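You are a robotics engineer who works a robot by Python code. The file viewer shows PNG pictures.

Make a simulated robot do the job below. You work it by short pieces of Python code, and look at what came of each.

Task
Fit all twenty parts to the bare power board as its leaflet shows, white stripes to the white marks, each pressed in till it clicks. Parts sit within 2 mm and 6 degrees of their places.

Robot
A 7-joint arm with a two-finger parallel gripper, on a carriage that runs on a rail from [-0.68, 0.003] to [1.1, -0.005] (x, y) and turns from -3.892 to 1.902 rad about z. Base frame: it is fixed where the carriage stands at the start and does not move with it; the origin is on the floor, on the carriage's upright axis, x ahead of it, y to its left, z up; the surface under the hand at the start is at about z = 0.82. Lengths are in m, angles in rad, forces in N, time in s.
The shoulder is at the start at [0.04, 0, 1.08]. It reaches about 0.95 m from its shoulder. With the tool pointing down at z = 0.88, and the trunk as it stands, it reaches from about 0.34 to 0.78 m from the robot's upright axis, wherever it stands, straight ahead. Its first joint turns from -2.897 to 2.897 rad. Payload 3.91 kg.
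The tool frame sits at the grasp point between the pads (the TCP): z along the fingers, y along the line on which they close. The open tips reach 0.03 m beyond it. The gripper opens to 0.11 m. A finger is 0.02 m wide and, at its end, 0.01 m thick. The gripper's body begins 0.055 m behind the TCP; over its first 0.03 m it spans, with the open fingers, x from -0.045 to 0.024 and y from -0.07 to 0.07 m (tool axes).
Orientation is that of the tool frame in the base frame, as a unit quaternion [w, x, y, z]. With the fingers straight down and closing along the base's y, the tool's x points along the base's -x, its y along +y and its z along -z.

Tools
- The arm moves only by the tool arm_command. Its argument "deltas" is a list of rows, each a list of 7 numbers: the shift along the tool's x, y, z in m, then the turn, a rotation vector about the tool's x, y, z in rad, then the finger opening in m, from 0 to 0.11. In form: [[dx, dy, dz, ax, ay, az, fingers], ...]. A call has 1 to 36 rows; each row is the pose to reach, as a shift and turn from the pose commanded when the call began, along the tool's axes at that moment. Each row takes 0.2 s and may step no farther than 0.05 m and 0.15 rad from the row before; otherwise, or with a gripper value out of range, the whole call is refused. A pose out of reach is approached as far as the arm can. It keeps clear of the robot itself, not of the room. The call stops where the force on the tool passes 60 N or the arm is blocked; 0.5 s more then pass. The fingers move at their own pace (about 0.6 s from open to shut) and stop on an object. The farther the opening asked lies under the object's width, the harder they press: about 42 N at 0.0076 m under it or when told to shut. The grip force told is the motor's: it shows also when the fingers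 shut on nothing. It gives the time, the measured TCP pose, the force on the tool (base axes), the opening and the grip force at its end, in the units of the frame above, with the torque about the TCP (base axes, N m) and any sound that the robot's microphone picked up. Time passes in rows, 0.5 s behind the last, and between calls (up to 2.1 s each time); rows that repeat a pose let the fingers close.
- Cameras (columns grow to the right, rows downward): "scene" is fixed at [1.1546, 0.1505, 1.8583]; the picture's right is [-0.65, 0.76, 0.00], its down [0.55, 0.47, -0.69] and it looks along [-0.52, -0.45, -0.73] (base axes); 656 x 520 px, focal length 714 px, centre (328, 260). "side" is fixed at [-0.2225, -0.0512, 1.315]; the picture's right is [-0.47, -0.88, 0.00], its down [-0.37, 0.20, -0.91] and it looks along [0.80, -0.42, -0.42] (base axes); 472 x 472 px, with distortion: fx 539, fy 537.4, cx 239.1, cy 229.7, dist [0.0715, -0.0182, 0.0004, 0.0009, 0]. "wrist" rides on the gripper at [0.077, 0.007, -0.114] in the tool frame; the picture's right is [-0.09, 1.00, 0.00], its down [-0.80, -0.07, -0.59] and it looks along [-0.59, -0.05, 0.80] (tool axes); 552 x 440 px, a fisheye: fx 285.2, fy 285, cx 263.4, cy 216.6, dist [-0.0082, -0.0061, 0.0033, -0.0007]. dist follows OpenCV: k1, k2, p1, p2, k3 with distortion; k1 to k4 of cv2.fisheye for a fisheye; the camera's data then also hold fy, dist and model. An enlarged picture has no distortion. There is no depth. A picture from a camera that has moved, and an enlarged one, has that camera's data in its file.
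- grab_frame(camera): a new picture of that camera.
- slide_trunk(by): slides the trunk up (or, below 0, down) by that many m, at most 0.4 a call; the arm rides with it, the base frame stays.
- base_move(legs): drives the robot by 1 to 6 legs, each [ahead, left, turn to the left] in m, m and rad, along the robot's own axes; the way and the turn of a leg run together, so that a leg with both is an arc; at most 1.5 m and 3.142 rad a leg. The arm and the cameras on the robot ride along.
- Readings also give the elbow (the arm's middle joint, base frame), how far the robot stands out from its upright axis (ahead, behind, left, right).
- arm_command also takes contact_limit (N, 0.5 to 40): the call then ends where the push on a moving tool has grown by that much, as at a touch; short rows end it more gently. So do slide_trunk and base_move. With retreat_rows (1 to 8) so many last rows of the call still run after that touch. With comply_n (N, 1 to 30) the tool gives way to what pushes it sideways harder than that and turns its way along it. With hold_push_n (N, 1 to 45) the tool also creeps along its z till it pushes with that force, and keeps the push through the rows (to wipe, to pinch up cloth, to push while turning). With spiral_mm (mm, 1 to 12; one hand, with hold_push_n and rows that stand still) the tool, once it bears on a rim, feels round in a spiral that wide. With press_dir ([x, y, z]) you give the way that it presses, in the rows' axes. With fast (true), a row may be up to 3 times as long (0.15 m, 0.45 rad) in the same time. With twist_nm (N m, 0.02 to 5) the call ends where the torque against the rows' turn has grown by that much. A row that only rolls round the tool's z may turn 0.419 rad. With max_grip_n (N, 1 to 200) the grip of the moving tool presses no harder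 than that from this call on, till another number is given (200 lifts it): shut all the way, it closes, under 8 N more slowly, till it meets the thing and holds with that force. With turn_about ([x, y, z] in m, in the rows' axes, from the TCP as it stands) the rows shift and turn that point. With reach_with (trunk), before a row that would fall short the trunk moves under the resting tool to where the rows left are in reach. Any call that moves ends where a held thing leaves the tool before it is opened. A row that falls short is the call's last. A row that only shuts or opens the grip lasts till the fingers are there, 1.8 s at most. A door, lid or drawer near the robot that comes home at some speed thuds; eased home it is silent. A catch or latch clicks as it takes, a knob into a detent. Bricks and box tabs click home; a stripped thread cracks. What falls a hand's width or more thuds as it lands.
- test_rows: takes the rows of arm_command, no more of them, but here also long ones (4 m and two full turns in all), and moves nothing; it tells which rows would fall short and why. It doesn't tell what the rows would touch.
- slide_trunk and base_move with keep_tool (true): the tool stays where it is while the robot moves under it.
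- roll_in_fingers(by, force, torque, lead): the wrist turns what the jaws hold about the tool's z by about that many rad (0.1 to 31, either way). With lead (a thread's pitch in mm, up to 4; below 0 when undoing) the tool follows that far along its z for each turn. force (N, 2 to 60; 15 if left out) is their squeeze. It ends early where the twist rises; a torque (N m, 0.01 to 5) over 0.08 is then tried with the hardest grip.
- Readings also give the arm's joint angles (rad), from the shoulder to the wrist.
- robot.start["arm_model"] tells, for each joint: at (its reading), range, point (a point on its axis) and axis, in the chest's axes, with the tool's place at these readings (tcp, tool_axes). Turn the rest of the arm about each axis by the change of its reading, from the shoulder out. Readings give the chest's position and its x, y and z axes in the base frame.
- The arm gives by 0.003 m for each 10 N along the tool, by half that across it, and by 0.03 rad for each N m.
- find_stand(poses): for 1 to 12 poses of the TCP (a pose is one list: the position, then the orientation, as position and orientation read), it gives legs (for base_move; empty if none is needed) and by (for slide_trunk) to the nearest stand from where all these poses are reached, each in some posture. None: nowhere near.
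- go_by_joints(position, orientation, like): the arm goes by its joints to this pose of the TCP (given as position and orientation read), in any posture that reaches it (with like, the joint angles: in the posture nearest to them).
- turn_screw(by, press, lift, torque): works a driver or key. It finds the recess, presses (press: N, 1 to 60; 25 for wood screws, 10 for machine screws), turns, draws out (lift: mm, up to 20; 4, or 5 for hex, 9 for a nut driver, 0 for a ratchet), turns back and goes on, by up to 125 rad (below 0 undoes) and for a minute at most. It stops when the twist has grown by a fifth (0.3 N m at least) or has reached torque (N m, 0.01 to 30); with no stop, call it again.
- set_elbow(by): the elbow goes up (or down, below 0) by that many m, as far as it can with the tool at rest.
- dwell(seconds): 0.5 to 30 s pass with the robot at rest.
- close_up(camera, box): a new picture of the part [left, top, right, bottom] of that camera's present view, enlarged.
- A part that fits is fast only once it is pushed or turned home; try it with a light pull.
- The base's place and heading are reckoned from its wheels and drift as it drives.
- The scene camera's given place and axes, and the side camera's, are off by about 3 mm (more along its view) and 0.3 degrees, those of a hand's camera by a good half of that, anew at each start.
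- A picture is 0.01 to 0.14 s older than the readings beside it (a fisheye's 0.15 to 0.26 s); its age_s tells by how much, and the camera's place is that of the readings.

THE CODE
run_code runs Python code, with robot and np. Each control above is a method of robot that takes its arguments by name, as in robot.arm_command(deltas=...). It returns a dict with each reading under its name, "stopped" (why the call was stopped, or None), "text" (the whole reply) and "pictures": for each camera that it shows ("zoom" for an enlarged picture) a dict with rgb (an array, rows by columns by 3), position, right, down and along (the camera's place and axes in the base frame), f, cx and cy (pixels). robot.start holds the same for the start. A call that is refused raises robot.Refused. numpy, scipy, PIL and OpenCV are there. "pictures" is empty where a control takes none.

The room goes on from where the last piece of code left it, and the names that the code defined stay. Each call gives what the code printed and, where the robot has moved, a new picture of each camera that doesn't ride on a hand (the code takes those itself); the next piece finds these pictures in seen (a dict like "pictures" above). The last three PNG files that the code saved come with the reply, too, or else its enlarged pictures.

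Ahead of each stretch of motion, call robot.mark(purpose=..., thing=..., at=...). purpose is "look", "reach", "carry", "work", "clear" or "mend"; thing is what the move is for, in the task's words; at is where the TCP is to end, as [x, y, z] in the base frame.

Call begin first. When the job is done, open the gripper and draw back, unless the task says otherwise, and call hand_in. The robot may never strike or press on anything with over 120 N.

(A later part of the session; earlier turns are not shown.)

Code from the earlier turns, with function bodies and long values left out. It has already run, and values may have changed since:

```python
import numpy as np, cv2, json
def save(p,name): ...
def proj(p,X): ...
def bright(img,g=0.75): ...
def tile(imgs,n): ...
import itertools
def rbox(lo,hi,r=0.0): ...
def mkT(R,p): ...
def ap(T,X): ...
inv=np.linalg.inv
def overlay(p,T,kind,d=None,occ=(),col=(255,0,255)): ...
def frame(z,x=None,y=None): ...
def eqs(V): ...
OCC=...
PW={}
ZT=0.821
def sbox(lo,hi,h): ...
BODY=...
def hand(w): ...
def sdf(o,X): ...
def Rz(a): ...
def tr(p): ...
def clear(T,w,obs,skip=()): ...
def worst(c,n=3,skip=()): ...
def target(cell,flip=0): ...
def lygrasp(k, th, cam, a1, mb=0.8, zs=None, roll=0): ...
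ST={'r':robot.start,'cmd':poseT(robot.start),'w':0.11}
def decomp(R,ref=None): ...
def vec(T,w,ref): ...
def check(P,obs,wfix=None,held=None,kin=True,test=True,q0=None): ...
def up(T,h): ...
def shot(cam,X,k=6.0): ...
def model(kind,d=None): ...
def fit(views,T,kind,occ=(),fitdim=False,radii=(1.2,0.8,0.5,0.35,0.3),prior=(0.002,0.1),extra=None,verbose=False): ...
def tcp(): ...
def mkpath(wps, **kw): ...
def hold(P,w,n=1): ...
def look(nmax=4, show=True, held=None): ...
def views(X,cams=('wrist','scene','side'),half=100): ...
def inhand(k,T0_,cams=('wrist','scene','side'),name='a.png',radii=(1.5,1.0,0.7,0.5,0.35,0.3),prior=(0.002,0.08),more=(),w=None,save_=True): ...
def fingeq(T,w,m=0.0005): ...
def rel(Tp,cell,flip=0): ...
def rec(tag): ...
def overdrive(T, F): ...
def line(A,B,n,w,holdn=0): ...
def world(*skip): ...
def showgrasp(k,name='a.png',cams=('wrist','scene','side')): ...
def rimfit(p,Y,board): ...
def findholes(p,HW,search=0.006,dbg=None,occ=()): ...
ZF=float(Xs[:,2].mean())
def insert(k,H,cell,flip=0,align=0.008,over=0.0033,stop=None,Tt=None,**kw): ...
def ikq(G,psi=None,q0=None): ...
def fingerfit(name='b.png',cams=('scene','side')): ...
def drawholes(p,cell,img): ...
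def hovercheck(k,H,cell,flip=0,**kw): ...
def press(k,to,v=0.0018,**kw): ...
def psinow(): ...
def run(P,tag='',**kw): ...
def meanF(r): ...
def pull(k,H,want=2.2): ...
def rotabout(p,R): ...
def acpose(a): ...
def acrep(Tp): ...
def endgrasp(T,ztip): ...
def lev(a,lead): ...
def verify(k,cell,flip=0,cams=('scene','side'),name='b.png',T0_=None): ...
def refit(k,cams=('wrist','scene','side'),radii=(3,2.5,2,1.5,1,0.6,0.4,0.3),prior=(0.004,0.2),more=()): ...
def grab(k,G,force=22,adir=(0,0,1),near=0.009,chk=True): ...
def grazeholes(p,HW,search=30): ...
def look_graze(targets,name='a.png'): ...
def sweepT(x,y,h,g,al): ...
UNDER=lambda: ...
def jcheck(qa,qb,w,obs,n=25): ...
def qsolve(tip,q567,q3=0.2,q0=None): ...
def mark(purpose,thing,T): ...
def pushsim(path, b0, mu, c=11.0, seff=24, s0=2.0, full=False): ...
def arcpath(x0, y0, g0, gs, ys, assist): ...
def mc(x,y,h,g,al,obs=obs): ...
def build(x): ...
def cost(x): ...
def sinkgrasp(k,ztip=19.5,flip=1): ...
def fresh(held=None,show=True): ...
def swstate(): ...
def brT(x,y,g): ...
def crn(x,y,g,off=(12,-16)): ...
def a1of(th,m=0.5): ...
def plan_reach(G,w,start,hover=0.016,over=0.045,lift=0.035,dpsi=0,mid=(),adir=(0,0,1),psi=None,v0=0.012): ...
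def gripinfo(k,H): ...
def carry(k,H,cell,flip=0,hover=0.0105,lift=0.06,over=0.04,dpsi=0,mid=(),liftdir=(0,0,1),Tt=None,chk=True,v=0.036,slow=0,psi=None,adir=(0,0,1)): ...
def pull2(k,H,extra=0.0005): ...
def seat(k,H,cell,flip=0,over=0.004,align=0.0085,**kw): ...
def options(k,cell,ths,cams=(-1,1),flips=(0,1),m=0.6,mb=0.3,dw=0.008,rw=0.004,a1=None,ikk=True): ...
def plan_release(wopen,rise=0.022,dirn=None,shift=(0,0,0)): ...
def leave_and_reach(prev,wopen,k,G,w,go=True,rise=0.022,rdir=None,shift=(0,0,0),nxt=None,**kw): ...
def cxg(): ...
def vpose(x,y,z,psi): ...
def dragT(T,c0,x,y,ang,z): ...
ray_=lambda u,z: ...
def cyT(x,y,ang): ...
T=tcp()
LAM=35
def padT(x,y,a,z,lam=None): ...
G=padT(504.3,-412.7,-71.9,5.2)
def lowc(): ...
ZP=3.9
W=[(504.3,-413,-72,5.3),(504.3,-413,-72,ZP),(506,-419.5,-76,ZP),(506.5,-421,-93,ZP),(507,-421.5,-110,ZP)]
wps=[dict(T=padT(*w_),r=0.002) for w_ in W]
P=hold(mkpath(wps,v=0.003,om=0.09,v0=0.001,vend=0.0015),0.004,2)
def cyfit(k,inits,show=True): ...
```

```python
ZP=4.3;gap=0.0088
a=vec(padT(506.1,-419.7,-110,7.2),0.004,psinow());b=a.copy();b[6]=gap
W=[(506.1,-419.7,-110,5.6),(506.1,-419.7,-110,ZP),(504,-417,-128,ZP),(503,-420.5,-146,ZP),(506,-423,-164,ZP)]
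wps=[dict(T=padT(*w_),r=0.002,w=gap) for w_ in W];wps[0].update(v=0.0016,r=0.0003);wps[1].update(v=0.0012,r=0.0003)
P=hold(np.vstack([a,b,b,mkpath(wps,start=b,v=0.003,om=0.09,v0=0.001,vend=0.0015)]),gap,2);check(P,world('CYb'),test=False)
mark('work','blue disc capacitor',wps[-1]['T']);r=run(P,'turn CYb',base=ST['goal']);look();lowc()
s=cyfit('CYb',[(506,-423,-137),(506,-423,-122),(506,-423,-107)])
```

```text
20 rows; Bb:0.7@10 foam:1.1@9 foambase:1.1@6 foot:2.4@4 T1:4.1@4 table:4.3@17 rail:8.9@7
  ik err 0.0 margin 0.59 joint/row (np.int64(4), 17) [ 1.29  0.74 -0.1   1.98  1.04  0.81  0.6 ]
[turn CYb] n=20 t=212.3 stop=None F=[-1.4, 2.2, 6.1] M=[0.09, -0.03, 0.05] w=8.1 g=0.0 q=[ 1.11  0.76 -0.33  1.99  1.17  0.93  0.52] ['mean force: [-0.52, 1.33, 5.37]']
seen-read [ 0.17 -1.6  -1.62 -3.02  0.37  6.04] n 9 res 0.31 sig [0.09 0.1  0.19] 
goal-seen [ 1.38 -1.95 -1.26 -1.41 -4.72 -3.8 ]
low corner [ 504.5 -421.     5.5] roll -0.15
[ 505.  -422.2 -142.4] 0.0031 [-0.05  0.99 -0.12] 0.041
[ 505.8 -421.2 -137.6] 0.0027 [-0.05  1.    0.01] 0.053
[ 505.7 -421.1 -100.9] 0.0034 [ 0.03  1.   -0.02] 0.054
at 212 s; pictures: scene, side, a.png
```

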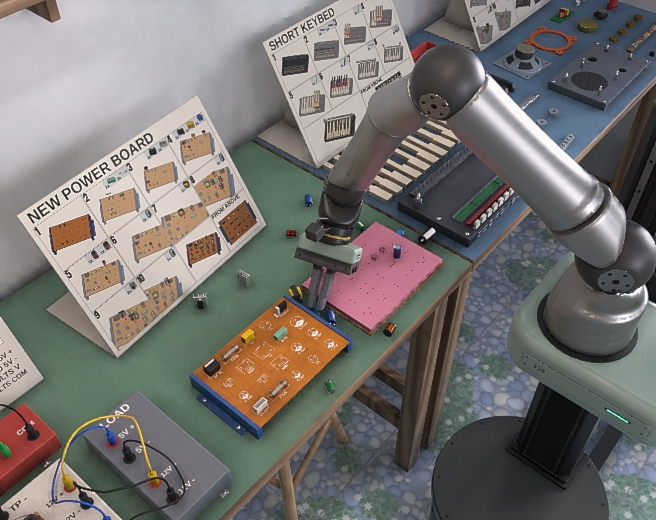

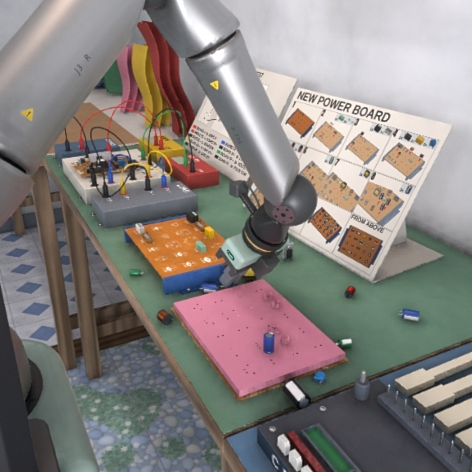

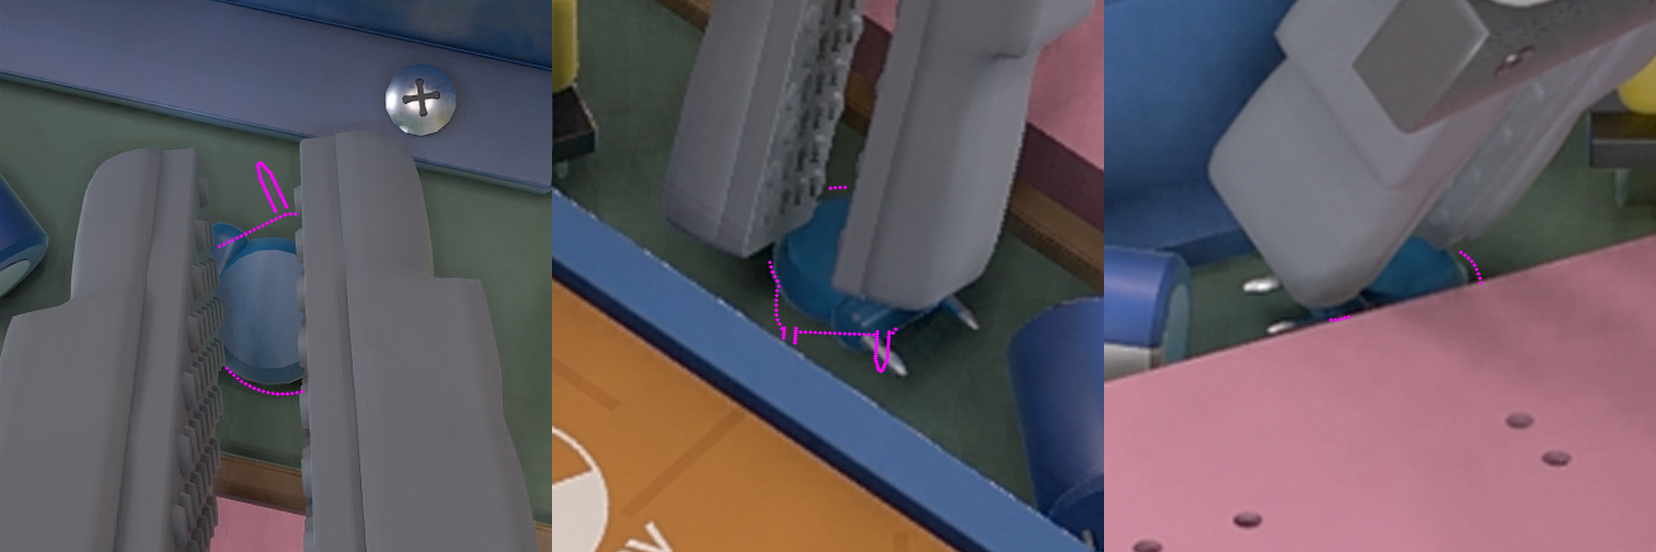

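```python
s=cyfit('CYb',[(505.7,-421.1,-101)]);old=PW['CYb'].copy();res=[]
ob=[o for o in world('CYb') if o[0] in('foam','foambase','foot','rail','T1','Bb')]
F0,_=hand(0.0262);F0=F0[F0[:,2]>-0.01]
# rounded outer corners of the real fingers
yy=np.abs(F0[:,1])-0.0131;F0=F0[(yy<0.0109)&~((np.abs(F0[:,0])>0.0085)&(yy>0.0085))|(F0[:,2]<0)]
for az in(-90,-95,-101):
  for x in(500,502,504,506):
    for y in(-425,-427,-429,-431):
      for off in(-3,-1.5,0,1.5):
        Tc=cyT(x,y,s[2]);m=ap(Tc,(0,0,0.0053));a=np.radians(az);d=np.array([np.cos(a),np.sin(a),0]);G=mkT(frame((0,0,-1),y=d),np.r_[m[:2],ZT+0.0305]+np.array([-d[1],d[0],0])*off/1000)
        X=ap(G,F0);c_={o[0]:1 for o in ob}
        for o in ob: c_[o[0]]=min(c_[o[0]],sdf(o,X).min())
        res.append((min(c_.values()),az,x,y,off,worst(c_,4)))
res.sort(key=lambda t:-t[0])
for r_ in res[:12]: print(r_[1:])
for az in(-95,-101): print([r_[1:] for r_ in res if r_[1]==az][:3])
```

```text
[ 505.7 -420.9 -100.5] 0.0032 [-0.01  1.    0.02] 0.047
(-90, 506, -427, -3, ['T1:3.2', 'foambase:3.2', 'Bb:4.1', 'foam:7.2'])
(-95, 506, -427, -1.5, ['foambase:3.1', 'T1:3.2', 'Bb:3.9', 'foot:6.5'])
(-95, 504, -427, 1.5, ['T1:2.9', 'Bb:4.1', 'foambase:4.1', 'foot:5.5'])
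(-90, 502, -427, 1.5, ['T1:2.8', 'foambase:3.7', 'Bb:4.1', 'foam:7.7'])
(-90, 504, -427, -1.5, ['foambase:2.7', 'T1:3.2', 'Bb:4.1', 'foam:6.7'])
(-95, 504, -427, 0, ['foambase:2.6', 'T1:3.2', 'Bb:4.1', 'foam:6.6'])
(-101, 506, -427, 0, ['foambase:2.6', 'foot:3.0', 'T1:3.0', 'Bb:3.5'])
(-90, 502, -425, 1.5, ['Bb:2.5', 'T1:3.2', 'foambase:3.7', 'foam:7.7'])
(-95, 506, -427, 0, ['T1:2.5', 'Bb:3.9', 'foambase:4.6', 'foot:5.0'])
(-90, 504, -425, 0, ['Bb:2.5', 'T1:3.3', 'foambase:4.2', 'foam:8.2'])
(-90, 506, -425, -3, ['Bb:2.4', 'foambase:3.2', 'T1:3.3', 'foam:7.2'])
(-90, 504, -425, -1.5, ['Bb:2.4', 'foambase:2.7', 'T1:3.4', 'foam:6.7'])
[(-95, 506, -427, -1.5, ['foambase:3.1', 'T1:3.2', 'Bb:3.9', 'foot:6.5']), (-95, 504, -427, 1.5, ['T1:2.9', 'Bb:4.1', 'foambase:4.1', 'foot:5.5']), (-95, 504, -427, 0, ['foambase:2.6', 'T1:3.2', 'Bb:4.1', 'foam:6.6'])]
[(-101, 506, -427, 0, ['foambase:2.6', 'foot:3.0', 'T1:3.0', 'Bb:3.5']), (-101, 504, -427, 1.5, ['foambase:2.0', 'T1:2.9', 'foot:3.5', 'Bb:3.8']), (-101, 504, -425, 1.5, ['foambase:2.0', 'Bb:2.1', 'T1:3.2', 'foot:3.5'])]
at 212 s; pictures: a.png
```

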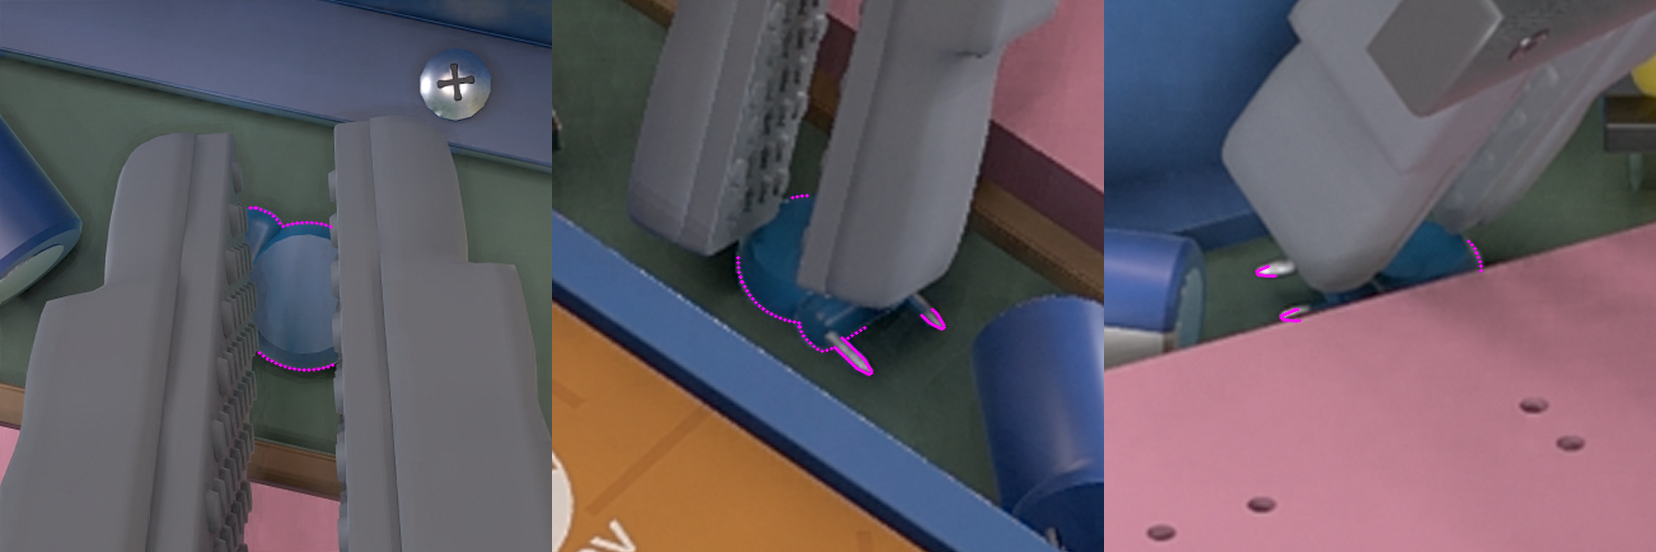

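```python
cmd=ST['goal'];e=tr((0.0012,-0.0058,0.0002))@cmd
P1=hold(line(cmd,e,3,gap),gap,1);mark('work','blue disc capacitor',e);r=run(P1,'drag CYb',base=cmd)
PW['CYb']=cyT(506,-427,-100.5)
def cyend(k,ztip=0.5,off=0,sg=-1):
    T=PW[k];m=ap(T,(0,0,0.0055));d=T[:3,2]*[1,1,0];d/=np.linalg.norm(d);return mkT(frame((0,0,-1),y=-sg*d),np.r_[m[:2],ZT+0.03+ztip/1000]+np.array([-d[1],d[0],0])*off/1000)
G=cyend('CYb');print(decomp(G[:3,:3],psinow()))
s0=vec(ST['goal'],gap,psinow())
P=hold(mkpath([dict(T=up(ST['goal'],0.012),r=0.006,v=0.008,w=gap),dict(T=tr((0,0.003,0.028))@G,w=0.0265,r=0.006),dict(T=up(G,0.021),v=0.006,r=0.001),dict(T=up(G,0.018),v=0.0016)],start=s0,v0=0.003,vend=0.001),0.0265,2)
check(P,world());mark('reach','blue disc capacitor',G);r=run(P,'over CYb',base=ST['goal']);look()
s=cyfit('CYb',[(506,-427,-100.5),(506,-425.5,-100)]);showgrasp('CYb','b.png')
```

```text
[drag CYb] n=4 t=213.2 stop=None F=[0.0, 1.1, 3.0] M=[0.03, -0.01, 0.05] w=8.1 g=0.1 q=[ 1.1   0.77 -0.33  1.97  1.16  0.94  0.54] []
[ 0.      0.     -3.3249]
14 rows; T1:-1.1@1 Bb:4.1@11 CYb:5.6@0 rail:6.4@1 foam:7.7@11 table:11.4@0 under:12.4@1
  ik err 0.0 margin 0.58 joint/row (np.int64(4), 5) [ 0.7   0.7  -0.51  1.97  0.57  0.62  1.74]
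  test: every row is in reach
[over CYb] n=14 t=216.1 stop=None F=[0.5, -0.2, -0.2] M=[0.0, 0.01, -0.02] w=26.2 g=0.1 q=[ 0.53  0.78 -0.73  1.97  0.79  0.71  1.57] ['mean force: [0.28, -0.11, -0.52]']
seen-read [-0.17 -1.62 -1.76 -0.63  1.24 -0.07] n 10 res 0.16 sig [0.06 0.07 0.22] 
goal-seen [-0.02 -0.25  0.08 -2.54 -3.33  2.67]
[ 507.1 -425.6 -100.7] 0.0028 [0.06 1.   0.02] 0.057
[ 507.1 -425.6 -100.8] 0.0028 [0.06 1.   0.02] 0.055
at 216 s; pictures: scene, side, a.png, b.png
```

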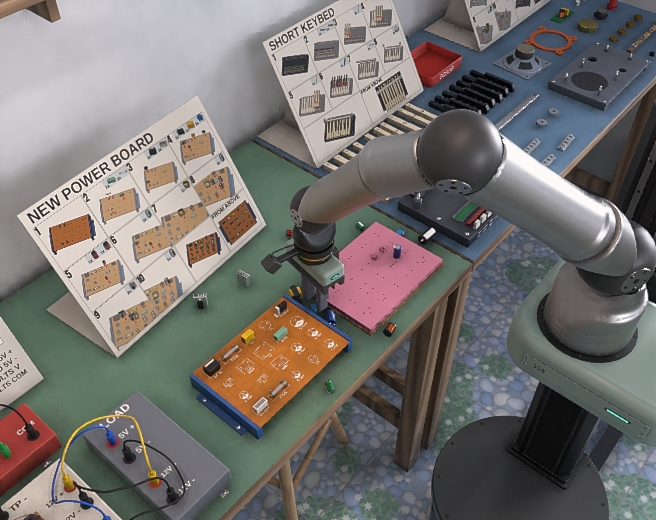

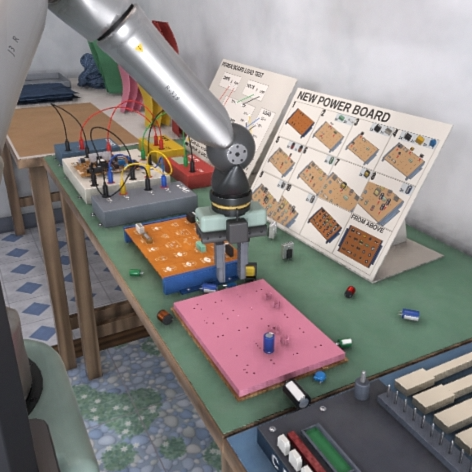

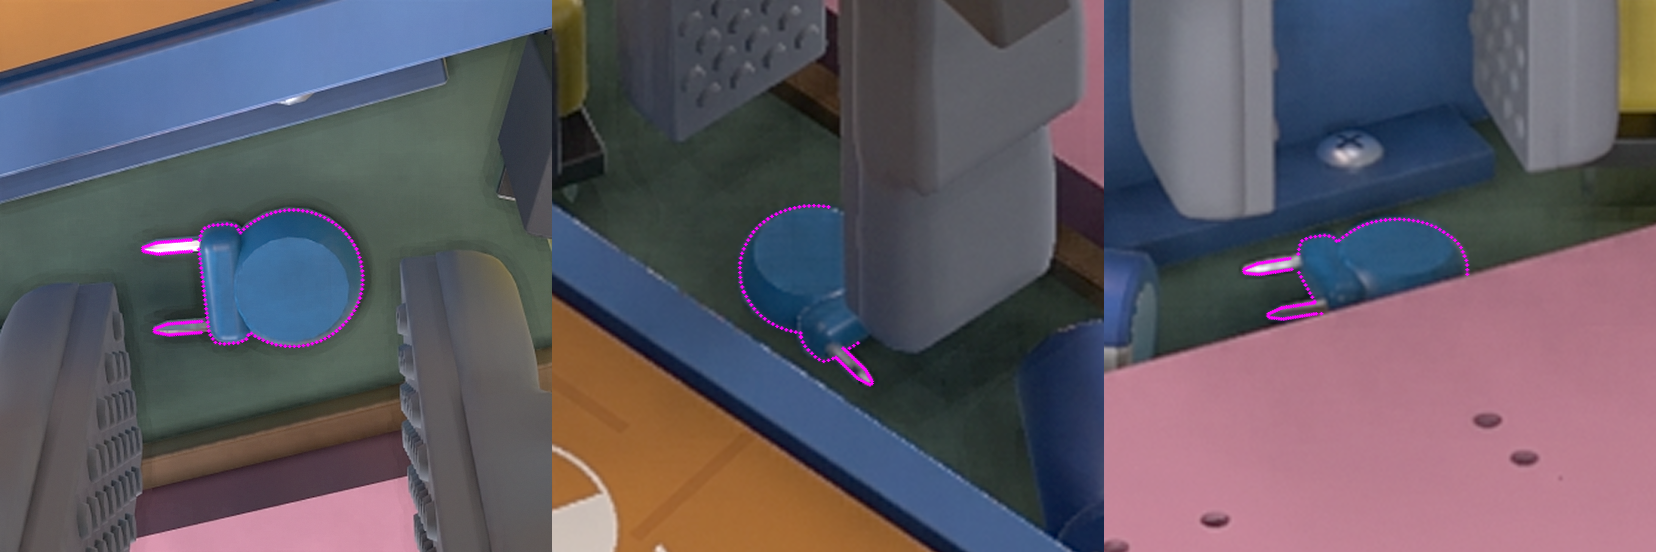

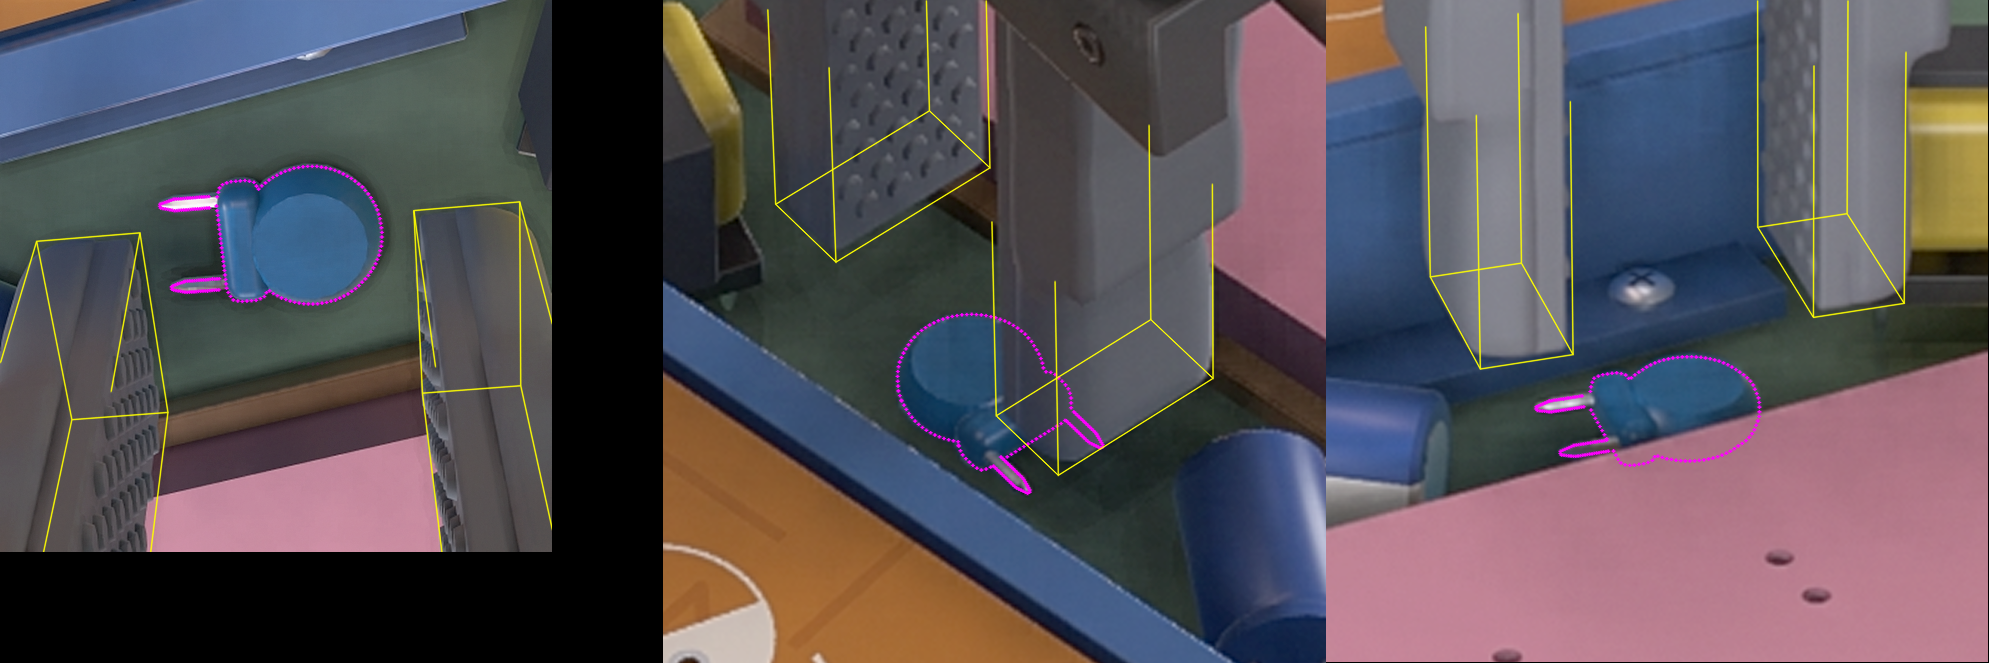

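```python
refit('T1',radii=(1.5,1,0.6,0.4,0.3),more=[eqs(rbox((0.536,-0.4735,ZT),(0.544,-0.31,0.853)))])
G=cyend('CYb',0.5,-1.0);print(worst(clear(G,0.0265,world()),7))
```

```text
refit T1 [-0.15 -0.21 -0.02] [-0.9  0.3  0.3] 0.049
['Bb:-0.7', 'table:0.5', 'T1:0.5', 'CYb:1.8', 'foambase:2.1', 'foot:2.3', 'foam:6.1']
at 216 s; pictures: a.png
```

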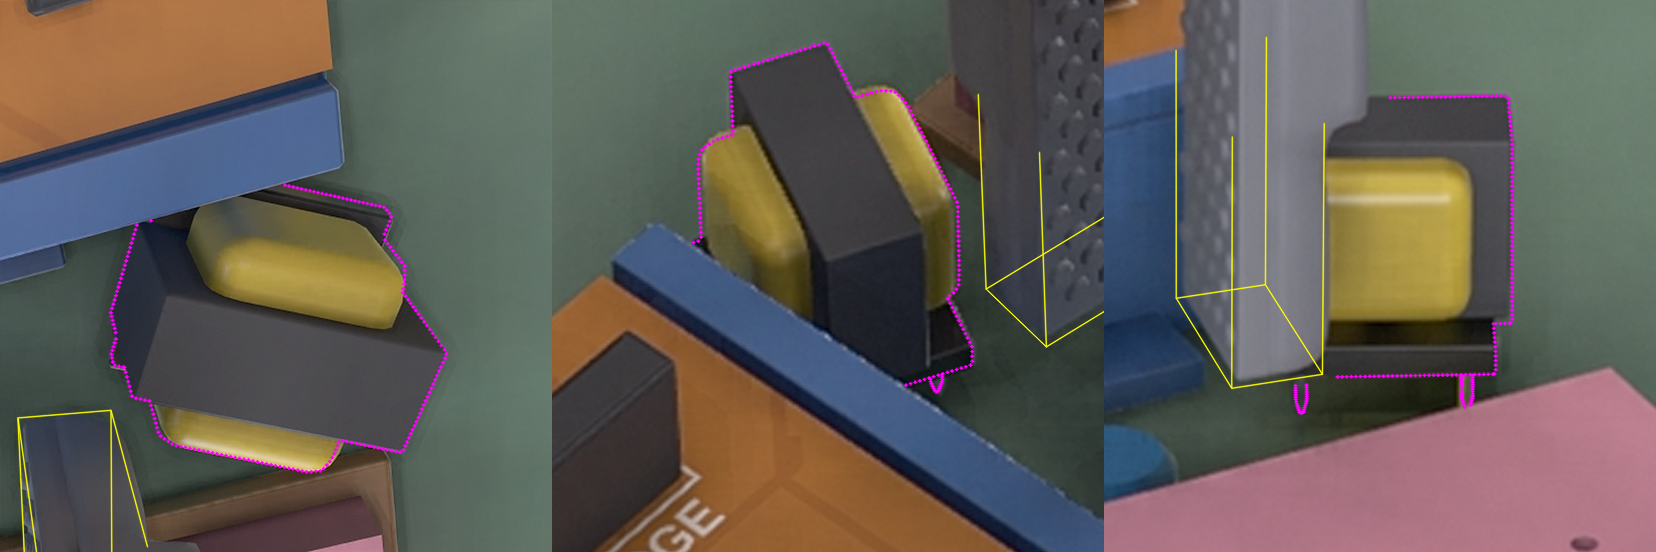

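```python
G=tr(PW['CYb'][:3,2]*0.0006)@cyend('CYb',0.5,-1.2);print(worst(clear(G,0.0265,world()),7))
P=hold(mkpath([dict(T=up(G,0.012),r=0.002,v=0.004),dict(T=G,v=0.003)],v0=0.002,vend=0.001),ST['w'],1)
mark('reach','blue disc capacitor',G);r=run(P,'down CYb',contact_limit=3)
if not r['stopped']:
    r=run(hold(P[-1:],0.0,1)[1:],'grip CYb',base=ST['goal'],max_grip_n=9);Tk=PW['CYb'];PW['CYb']=None;look(held=('CYb',inv(tcp())@Tk));Tp=inhand('CYb',Tk);H=inv(tcp())@Tp
```

```text
['Bb:-0.1', 'table:0.5', 'T1:0.5', 'CYb:1.2', 'foambase:1.8', 'foot:2.6', 'foam:5.8']
[down CYb] n=7 t=217.7 stop=None F=[-0.1, 0.4, 0.1] M=[0.01, -0.01, -0.06] w=26.2 g=0.0 q=[ 0.55  0.81 -0.7   1.97  0.83  0.68  1.54] []
[grip CYb] n=1 t=218.5 stop=None F=[-1.0, 0.6, -0.6] M=[0.03, -0.01, -0.02] w=22.5 g=9.7 q=[ 0.55  0.81 -0.7   1.97  0.83  0.68  1.54] ['mean force: [0.17, -0.22, -0.2]']
seen-read [-1.05 -0.91 -1.16 -0.24  1.05  0.63] n 9 res 0.08 sig [0.04 0.07 0.2 ] 
goal-seen [ 0.31 -0.34  0.28 -2.6  -3.16 -2.53]
fit CYb shift [ 0.03 -0.37  0.15] rot(part axes, deg) [-0.1  1.3 -0.8] res 0.05
at 219 s; pictures: scene, side, a.png
```

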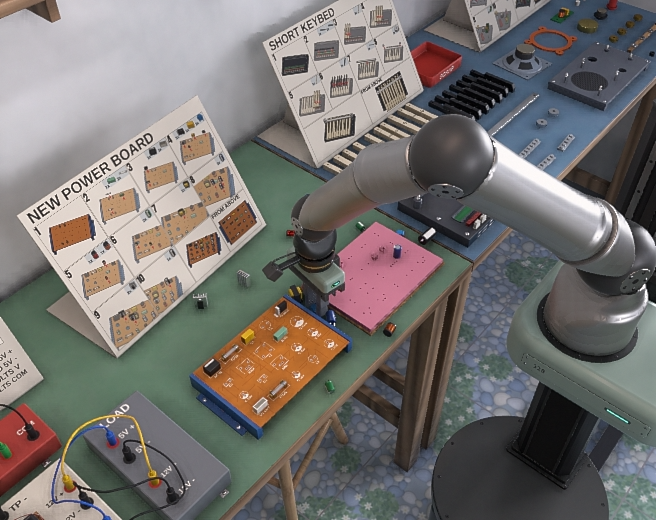

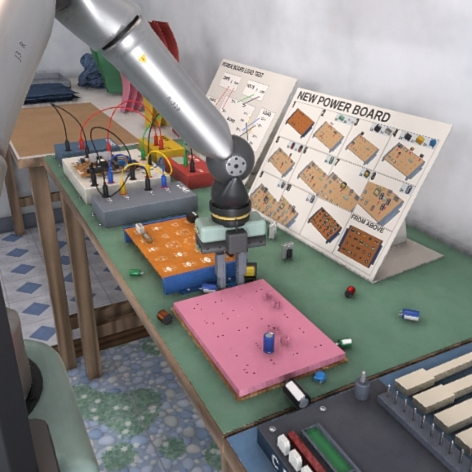

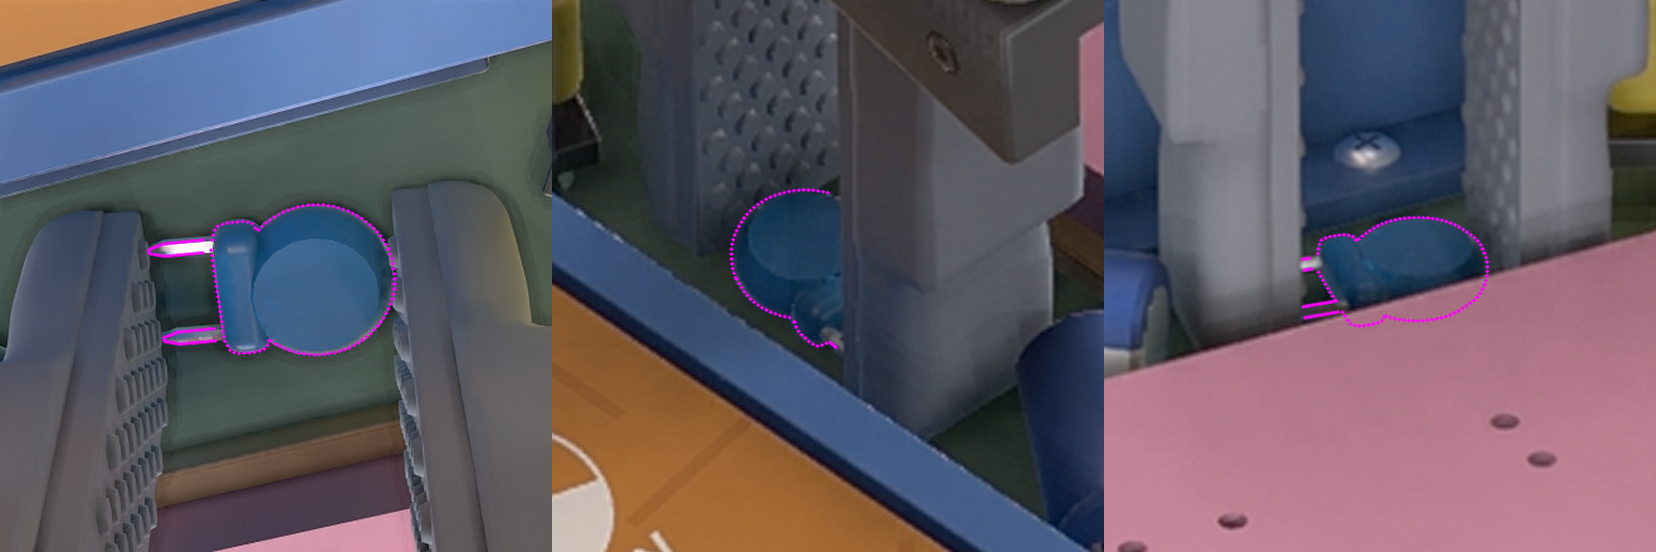

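```python
T=tcp();ims=[]
def drawbox(p,im,T,lo,hi,col,s=1.0):
    V=np.array(list(itertools.product(*zip(lo,hi))));uv=(proj(p,ap(T,V))+0.5)*s-0.5
    for i in range(8):
        for b in(1,2,4):
            if not i&b: cv2.line(im,tuple(np.round(uv[i]).astype(int)),tuple(np.round(uv[i|b]).astype(int)),col,1)
for cam in('side','scene'):
    p=shot(cam,ap(T,(0,0,-0.085)),5);im=cv2.resize(bright(p['rgb'],0.7),None,fx=1.7,fy=1.7)
    drawbox(p,im,T,(-0.047,-0.02,-0.10),(-0.02,0.02,-0.054),(255,255,0),1.7);drawbox(p,im,T,(-0.024,-0.058,-0.108),(0.024,0.058,-0.054),(255,0,255),1.7);ims.append(im)
save(tile(ims,2),'a.png')
```

```text
at 219 s; pictures: none, as the robot has not moved
```

```python
save(ims[0],'a.png');save(ims[1],'b.png')
```

```text
at 219 s; pictures: a.png, b.png
```

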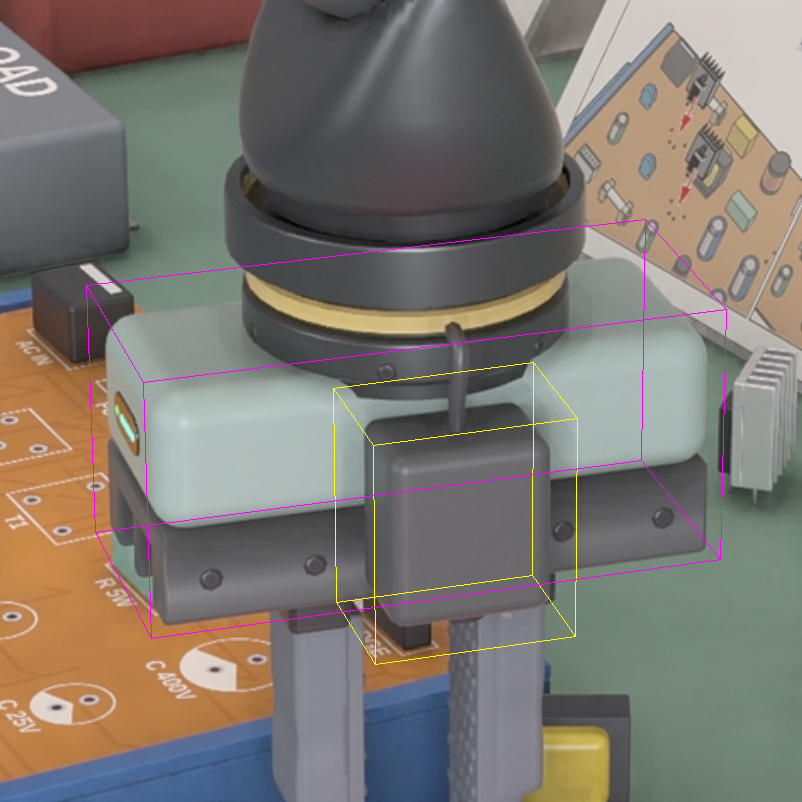

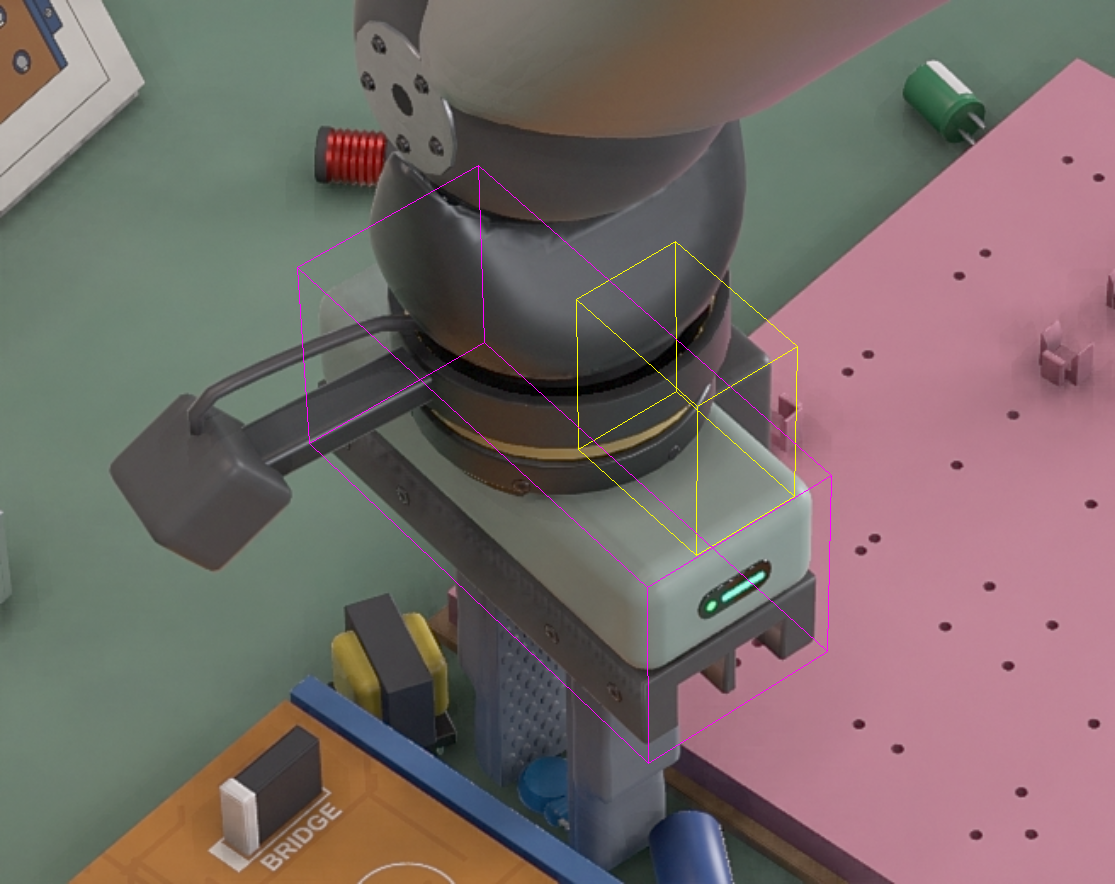

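```python
BODY0=BODY.copy();keep=~((BODY[:,2]>-0.1085)&(BODY[:,2]<-0.05)&(BODY[:,0]<0.03))
BODY=np.vstack([BODY0[keep],sbox((-0.024,-0.057,-0.106),(0.024,0.057,-0.055),0.005),sbox((-0.046,-0.018,-0.10),(-0.02,0.018,-0.058),0.004)]);print(BODY.shape,BODY0.shape,BODY.min(0),BODY.max(0))
Tt=up(cyT(452,-383,-90),ZF-ZT);PW['CYb']=Tt
Gg=lygrasp('CYb',55,-1,a1of(55,0.2),0.3,zs=ZF);print(worst(clear(Gg,0.024,world('CYb')),5),ikq(Gg)[0])
for cell in('CY1','CY2'):
    Gp=target(cell,1)@inv(Tt)@Gg;print(cell,Gp[:3,2].round(2),worst(clear(Gp,0.02,world('CYb')),5))
PW['CYb']=None
T=tcp();Gp=tr(Tt[:3,3]-Tp[:3,3])@tr(Tp[:3,3])@mkT(Rz(np.radians(11.5)),(0,0,0))@tr(-Tp[:3,3])@T;Gp[2,3]=T[2,3]+ZF-ZT
P=hold(mkpath([dict(T=up(T,0.014),v=0.005,r=0.002),dict(T=up(T,0.03),r=0.012),dict(T=up(Gp,0.016),r=0.01),dict(T=up(Gp,0.004),v=0.006,r=0.001),dict(T=up(Gp,0.0005),v=0.0015)],v0=0.002,vend=0.001),0,2)
check(P,world(),wfix=0.0225,held=('CYb',H));mark('carry','blue disc capacitor',Gp);r=run(P,'CYb to foam');look(held=('CYb',H));Tp=inhand('CYb',tcp()@H);print(Tp[:3,3]-[0,0,ZF],Tp[2,:3])
```

```text
(2531, 3) (1922, 3) [-0.0549 -0.057  -0.2598] [ 0.1119  0.057  -0.055 ]
['foam:0.4', 'foambase:10.7', 'table:14.2', 'T1*:20.0', 'Bb:20.7'] e0.0 m0.42 j6 [1.35 1.03 0.08 1.46 0.17 1.58 0.21]
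CY1 [ 0.    0.57 -0.82] ['under:0.2', 'board:0.2', 'AC:3.8', 'rail:4.7', 'clip:11.1']
CY2 [ 0.    0.57 -0.82] ['under:0.2', 'board:0.2', 'table:30.1', 'Fb:32.5', 'AC:35.0']
13 rows; held-foam:0.7@10 foam:0.7@10 Bb:0.9@0 foambase:2.2@0 T1:3.3@1 foot:3.5@0 held-table:4.5@0
  ik err 0.0 margin 0.39 joint/row (np.int64(4), 7) [ 0.8   0.59 -0.44  2.18  0.54  0.48  1.46]
  test: every row is in reach
[CYb to foam] n=13 t=221.2 stop=None F=[0.9, 0.3, 0.2] M=[0.02, 0.01, -0.01] w=22.5 g=9.7 q=[ 0.61  0.66 -0.66  2.18  0.79  0.56  1.25] ['mean force: [-0.02, 0.14, 0.43]']
seen-read [-0.55 -1.9  -0.84  0.36  0.12 -0.33] n 4 res 0.06 sig [0.17 0.09 0.31] 
goal-seen [-0.23  0.97 -0.09  2.56  4.57  6.68]
fit CYb shift [-0.17  0.04 -0.37] rot(part axes, deg) [ 0.8 -0.9  0.9] res 0.057
[ 0.4522 -0.3745  0.0033] [ 0.0074  0.9999 -0.0095]
at 221 s; pictures: scene, side, a.png
```

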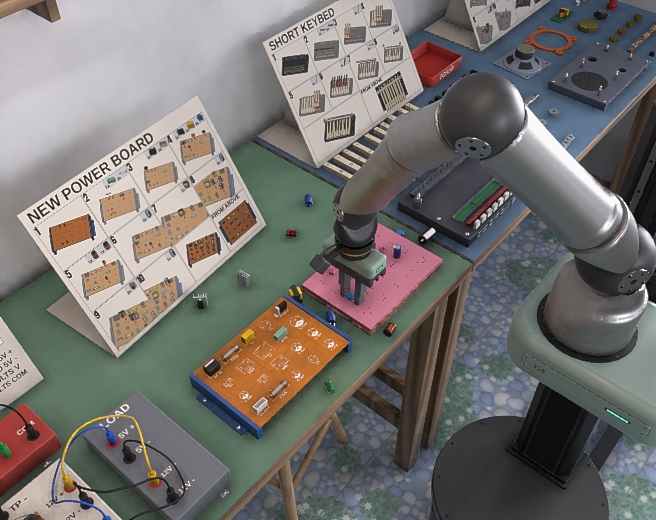

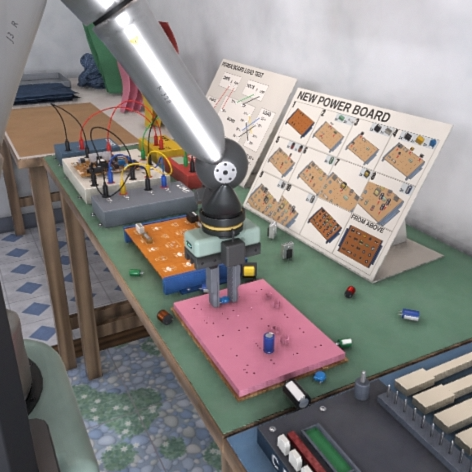

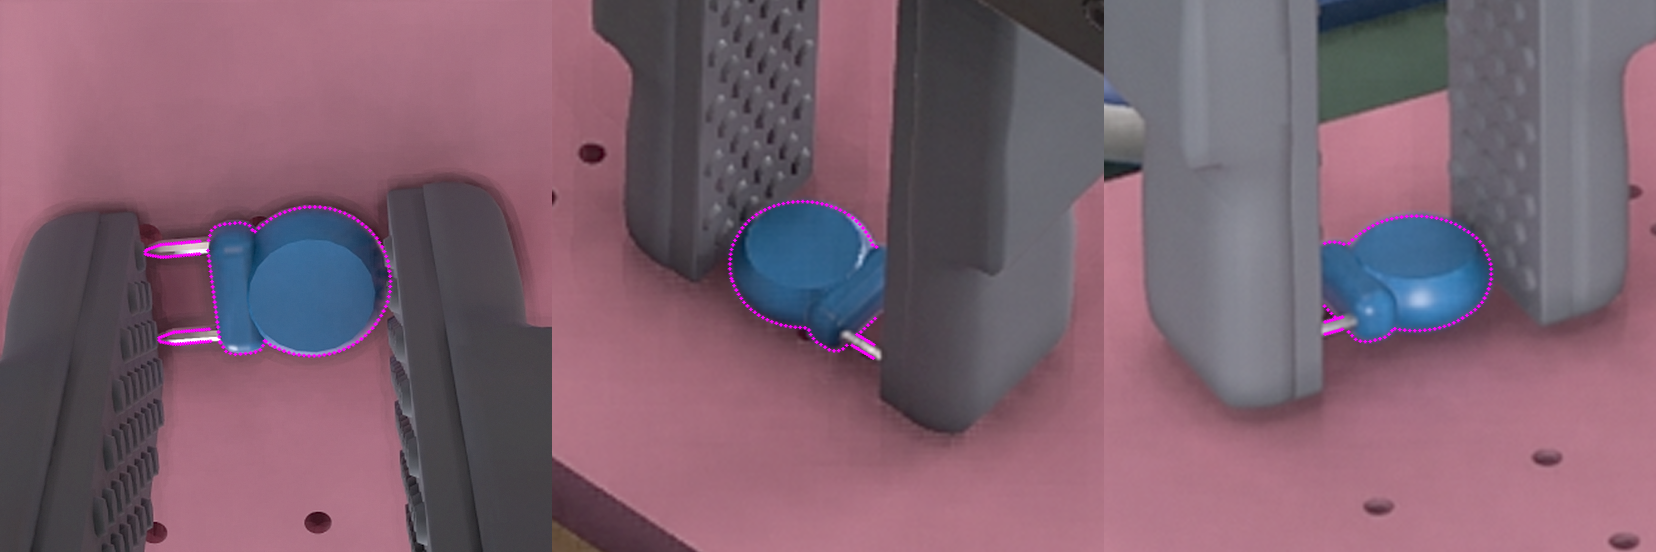

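```python
Tf=Tp.copy();a=np.degrees(np.arctan2(Tf[1,2],Tf[0,2]));cc=ap(Tf,(0,0,0.0095));PW['CYb']=up(cyT(cc[0]*1000,cc[1]*1000,a),ZF-ZT)
G=lygrasp('CYb',60,-1,a1of(60,0.3),0.3,zs=ZF);print(worst(clear(G,0.028,world('CYb')),5))
leave_and_reach('CYb',0.028,'CYb',G,0.028,rise=0.012,shift=(0,0,-0.0003),lift=0,hover=0.010,over=0.012)
refit('CYb',radii=(1.5,1,0.6,0.4,0.3))
```

```text
['foam:0.4', 'foambase:10.7', 'T1*:12.9', 'table:14.2', 'Bb:18.5']
27 rows; foam:0.4@0 foambase:10.7@0 table:14.2@0 Bb:22.4@24 T1*:22.9@24 fclip*:26.5@24 fclip:29.0@24
  ik err 0.0 margin 0.31 joint/row (np.int64(6), 22) [1.35 1.07 0.09 1.4  0.17 1.69 0.21]
  test: every row is in reach
22 rows; CYb:6.8@0 foam:8.5@7 foambase:18.8@7 table:22.3@7 Bb:22.4@19 T1*:22.9@19 fclip*:26.5@19
[release] n=5 t=222.9 stop=None F=[0.8, 0.1, -0.2] M=[0.02, 0.0, 0.0] w=28.5 g=0.0 q=[ 0.59  0.63 -0.69  2.18  0.76  0.58  1.26] []
[to CYb] n=22 t=227.4 stop=None F=[0.1, -1.0, 0.0] M=[-0.03, 0.02, -0.01] w=28.5 g=0.0 q=[ 1.17  1.08 -0.21  1.41  0.34  1.73  0.04] ['mean force: [-0.09, -0.01, -0.06]']
seen-read [ 0.63  0.19 -1.79 -0.29  0.14 -0.9 ] n 31 res 0.07 sig [0.06 0.06 0.03] 
goal-seen [0.94 0.02 0.46 3.05 3.   3.01]
refit CYb [-0.03 -0.13  0.22] [ 1.  -0.2 -0. ] 0.065
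at 227 s; pictures: scene, side, a.png
```

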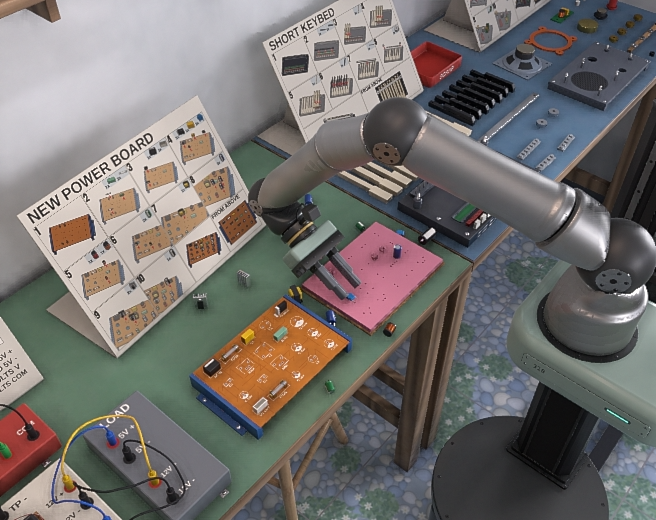

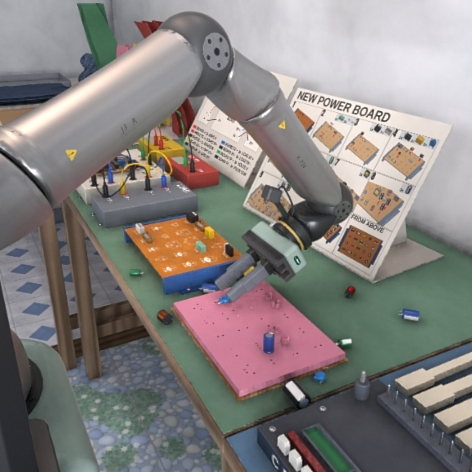

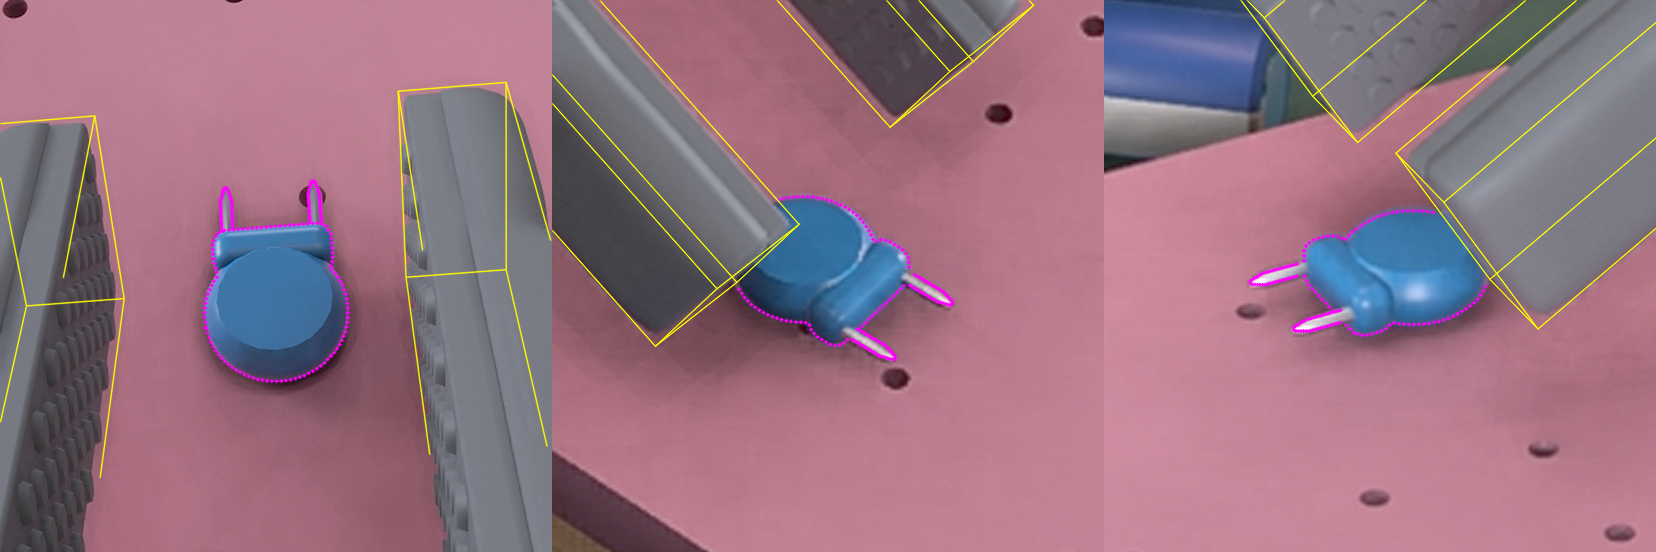

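```python
G=lygrasp('CYb',60,-1,a1of(60,0.0),0.1,zs=ZF);Tk=grab('CYb',G,20);Tp=inhand('CYb',Tk);H=inv(tcp())@Tp;gripinfo('CYb',H)
for fl in(0,1): print(fl,(target('CY2',fl)@inv(H))[:3,2])
```

```text
4 rows; foam:0.2@2 foambase:10.5@2 T1*:12.7@2 table:14.0@2 Bb:18.5@2 fclip:19.7@2 fclip*:22.1@2
[grip CYb] n=5 t=229.5 stop=None F=[-0.4, 0.6, 0.2] M=[-0.03, -0.01, -0.01] w=13.5 g=17.1 q=[ 1.17  1.1  -0.2   1.4   0.34  1.72  0.03] ['mean force: [0.02, 0.08, 0.63]']
seen-read [ 0.7   0.09 -0.96 -0.79 -0.51 -0.51] n 31 res 0.11 sig [0.05 0.05 0.03] 
goal-seen [-0.29  0.11  0.01  1.59  1.84 -3.48]
fit CYb shift [0.03 0.06 0.2 ] rot(part axes, deg) [ 0.3  0.1 -0.3] res 0.057
finger tip corners in part frame [[0.1, 14.0, -0.1], [0.2, -3.0, 10.3]] hand axis [ 0.   -0.52 -0.85]
0 [-0.002  -0.521  -0.8536]
1 [ 0.002   0.521  -0.8536]
at 230 s; pictures: scene, side, a.png
```

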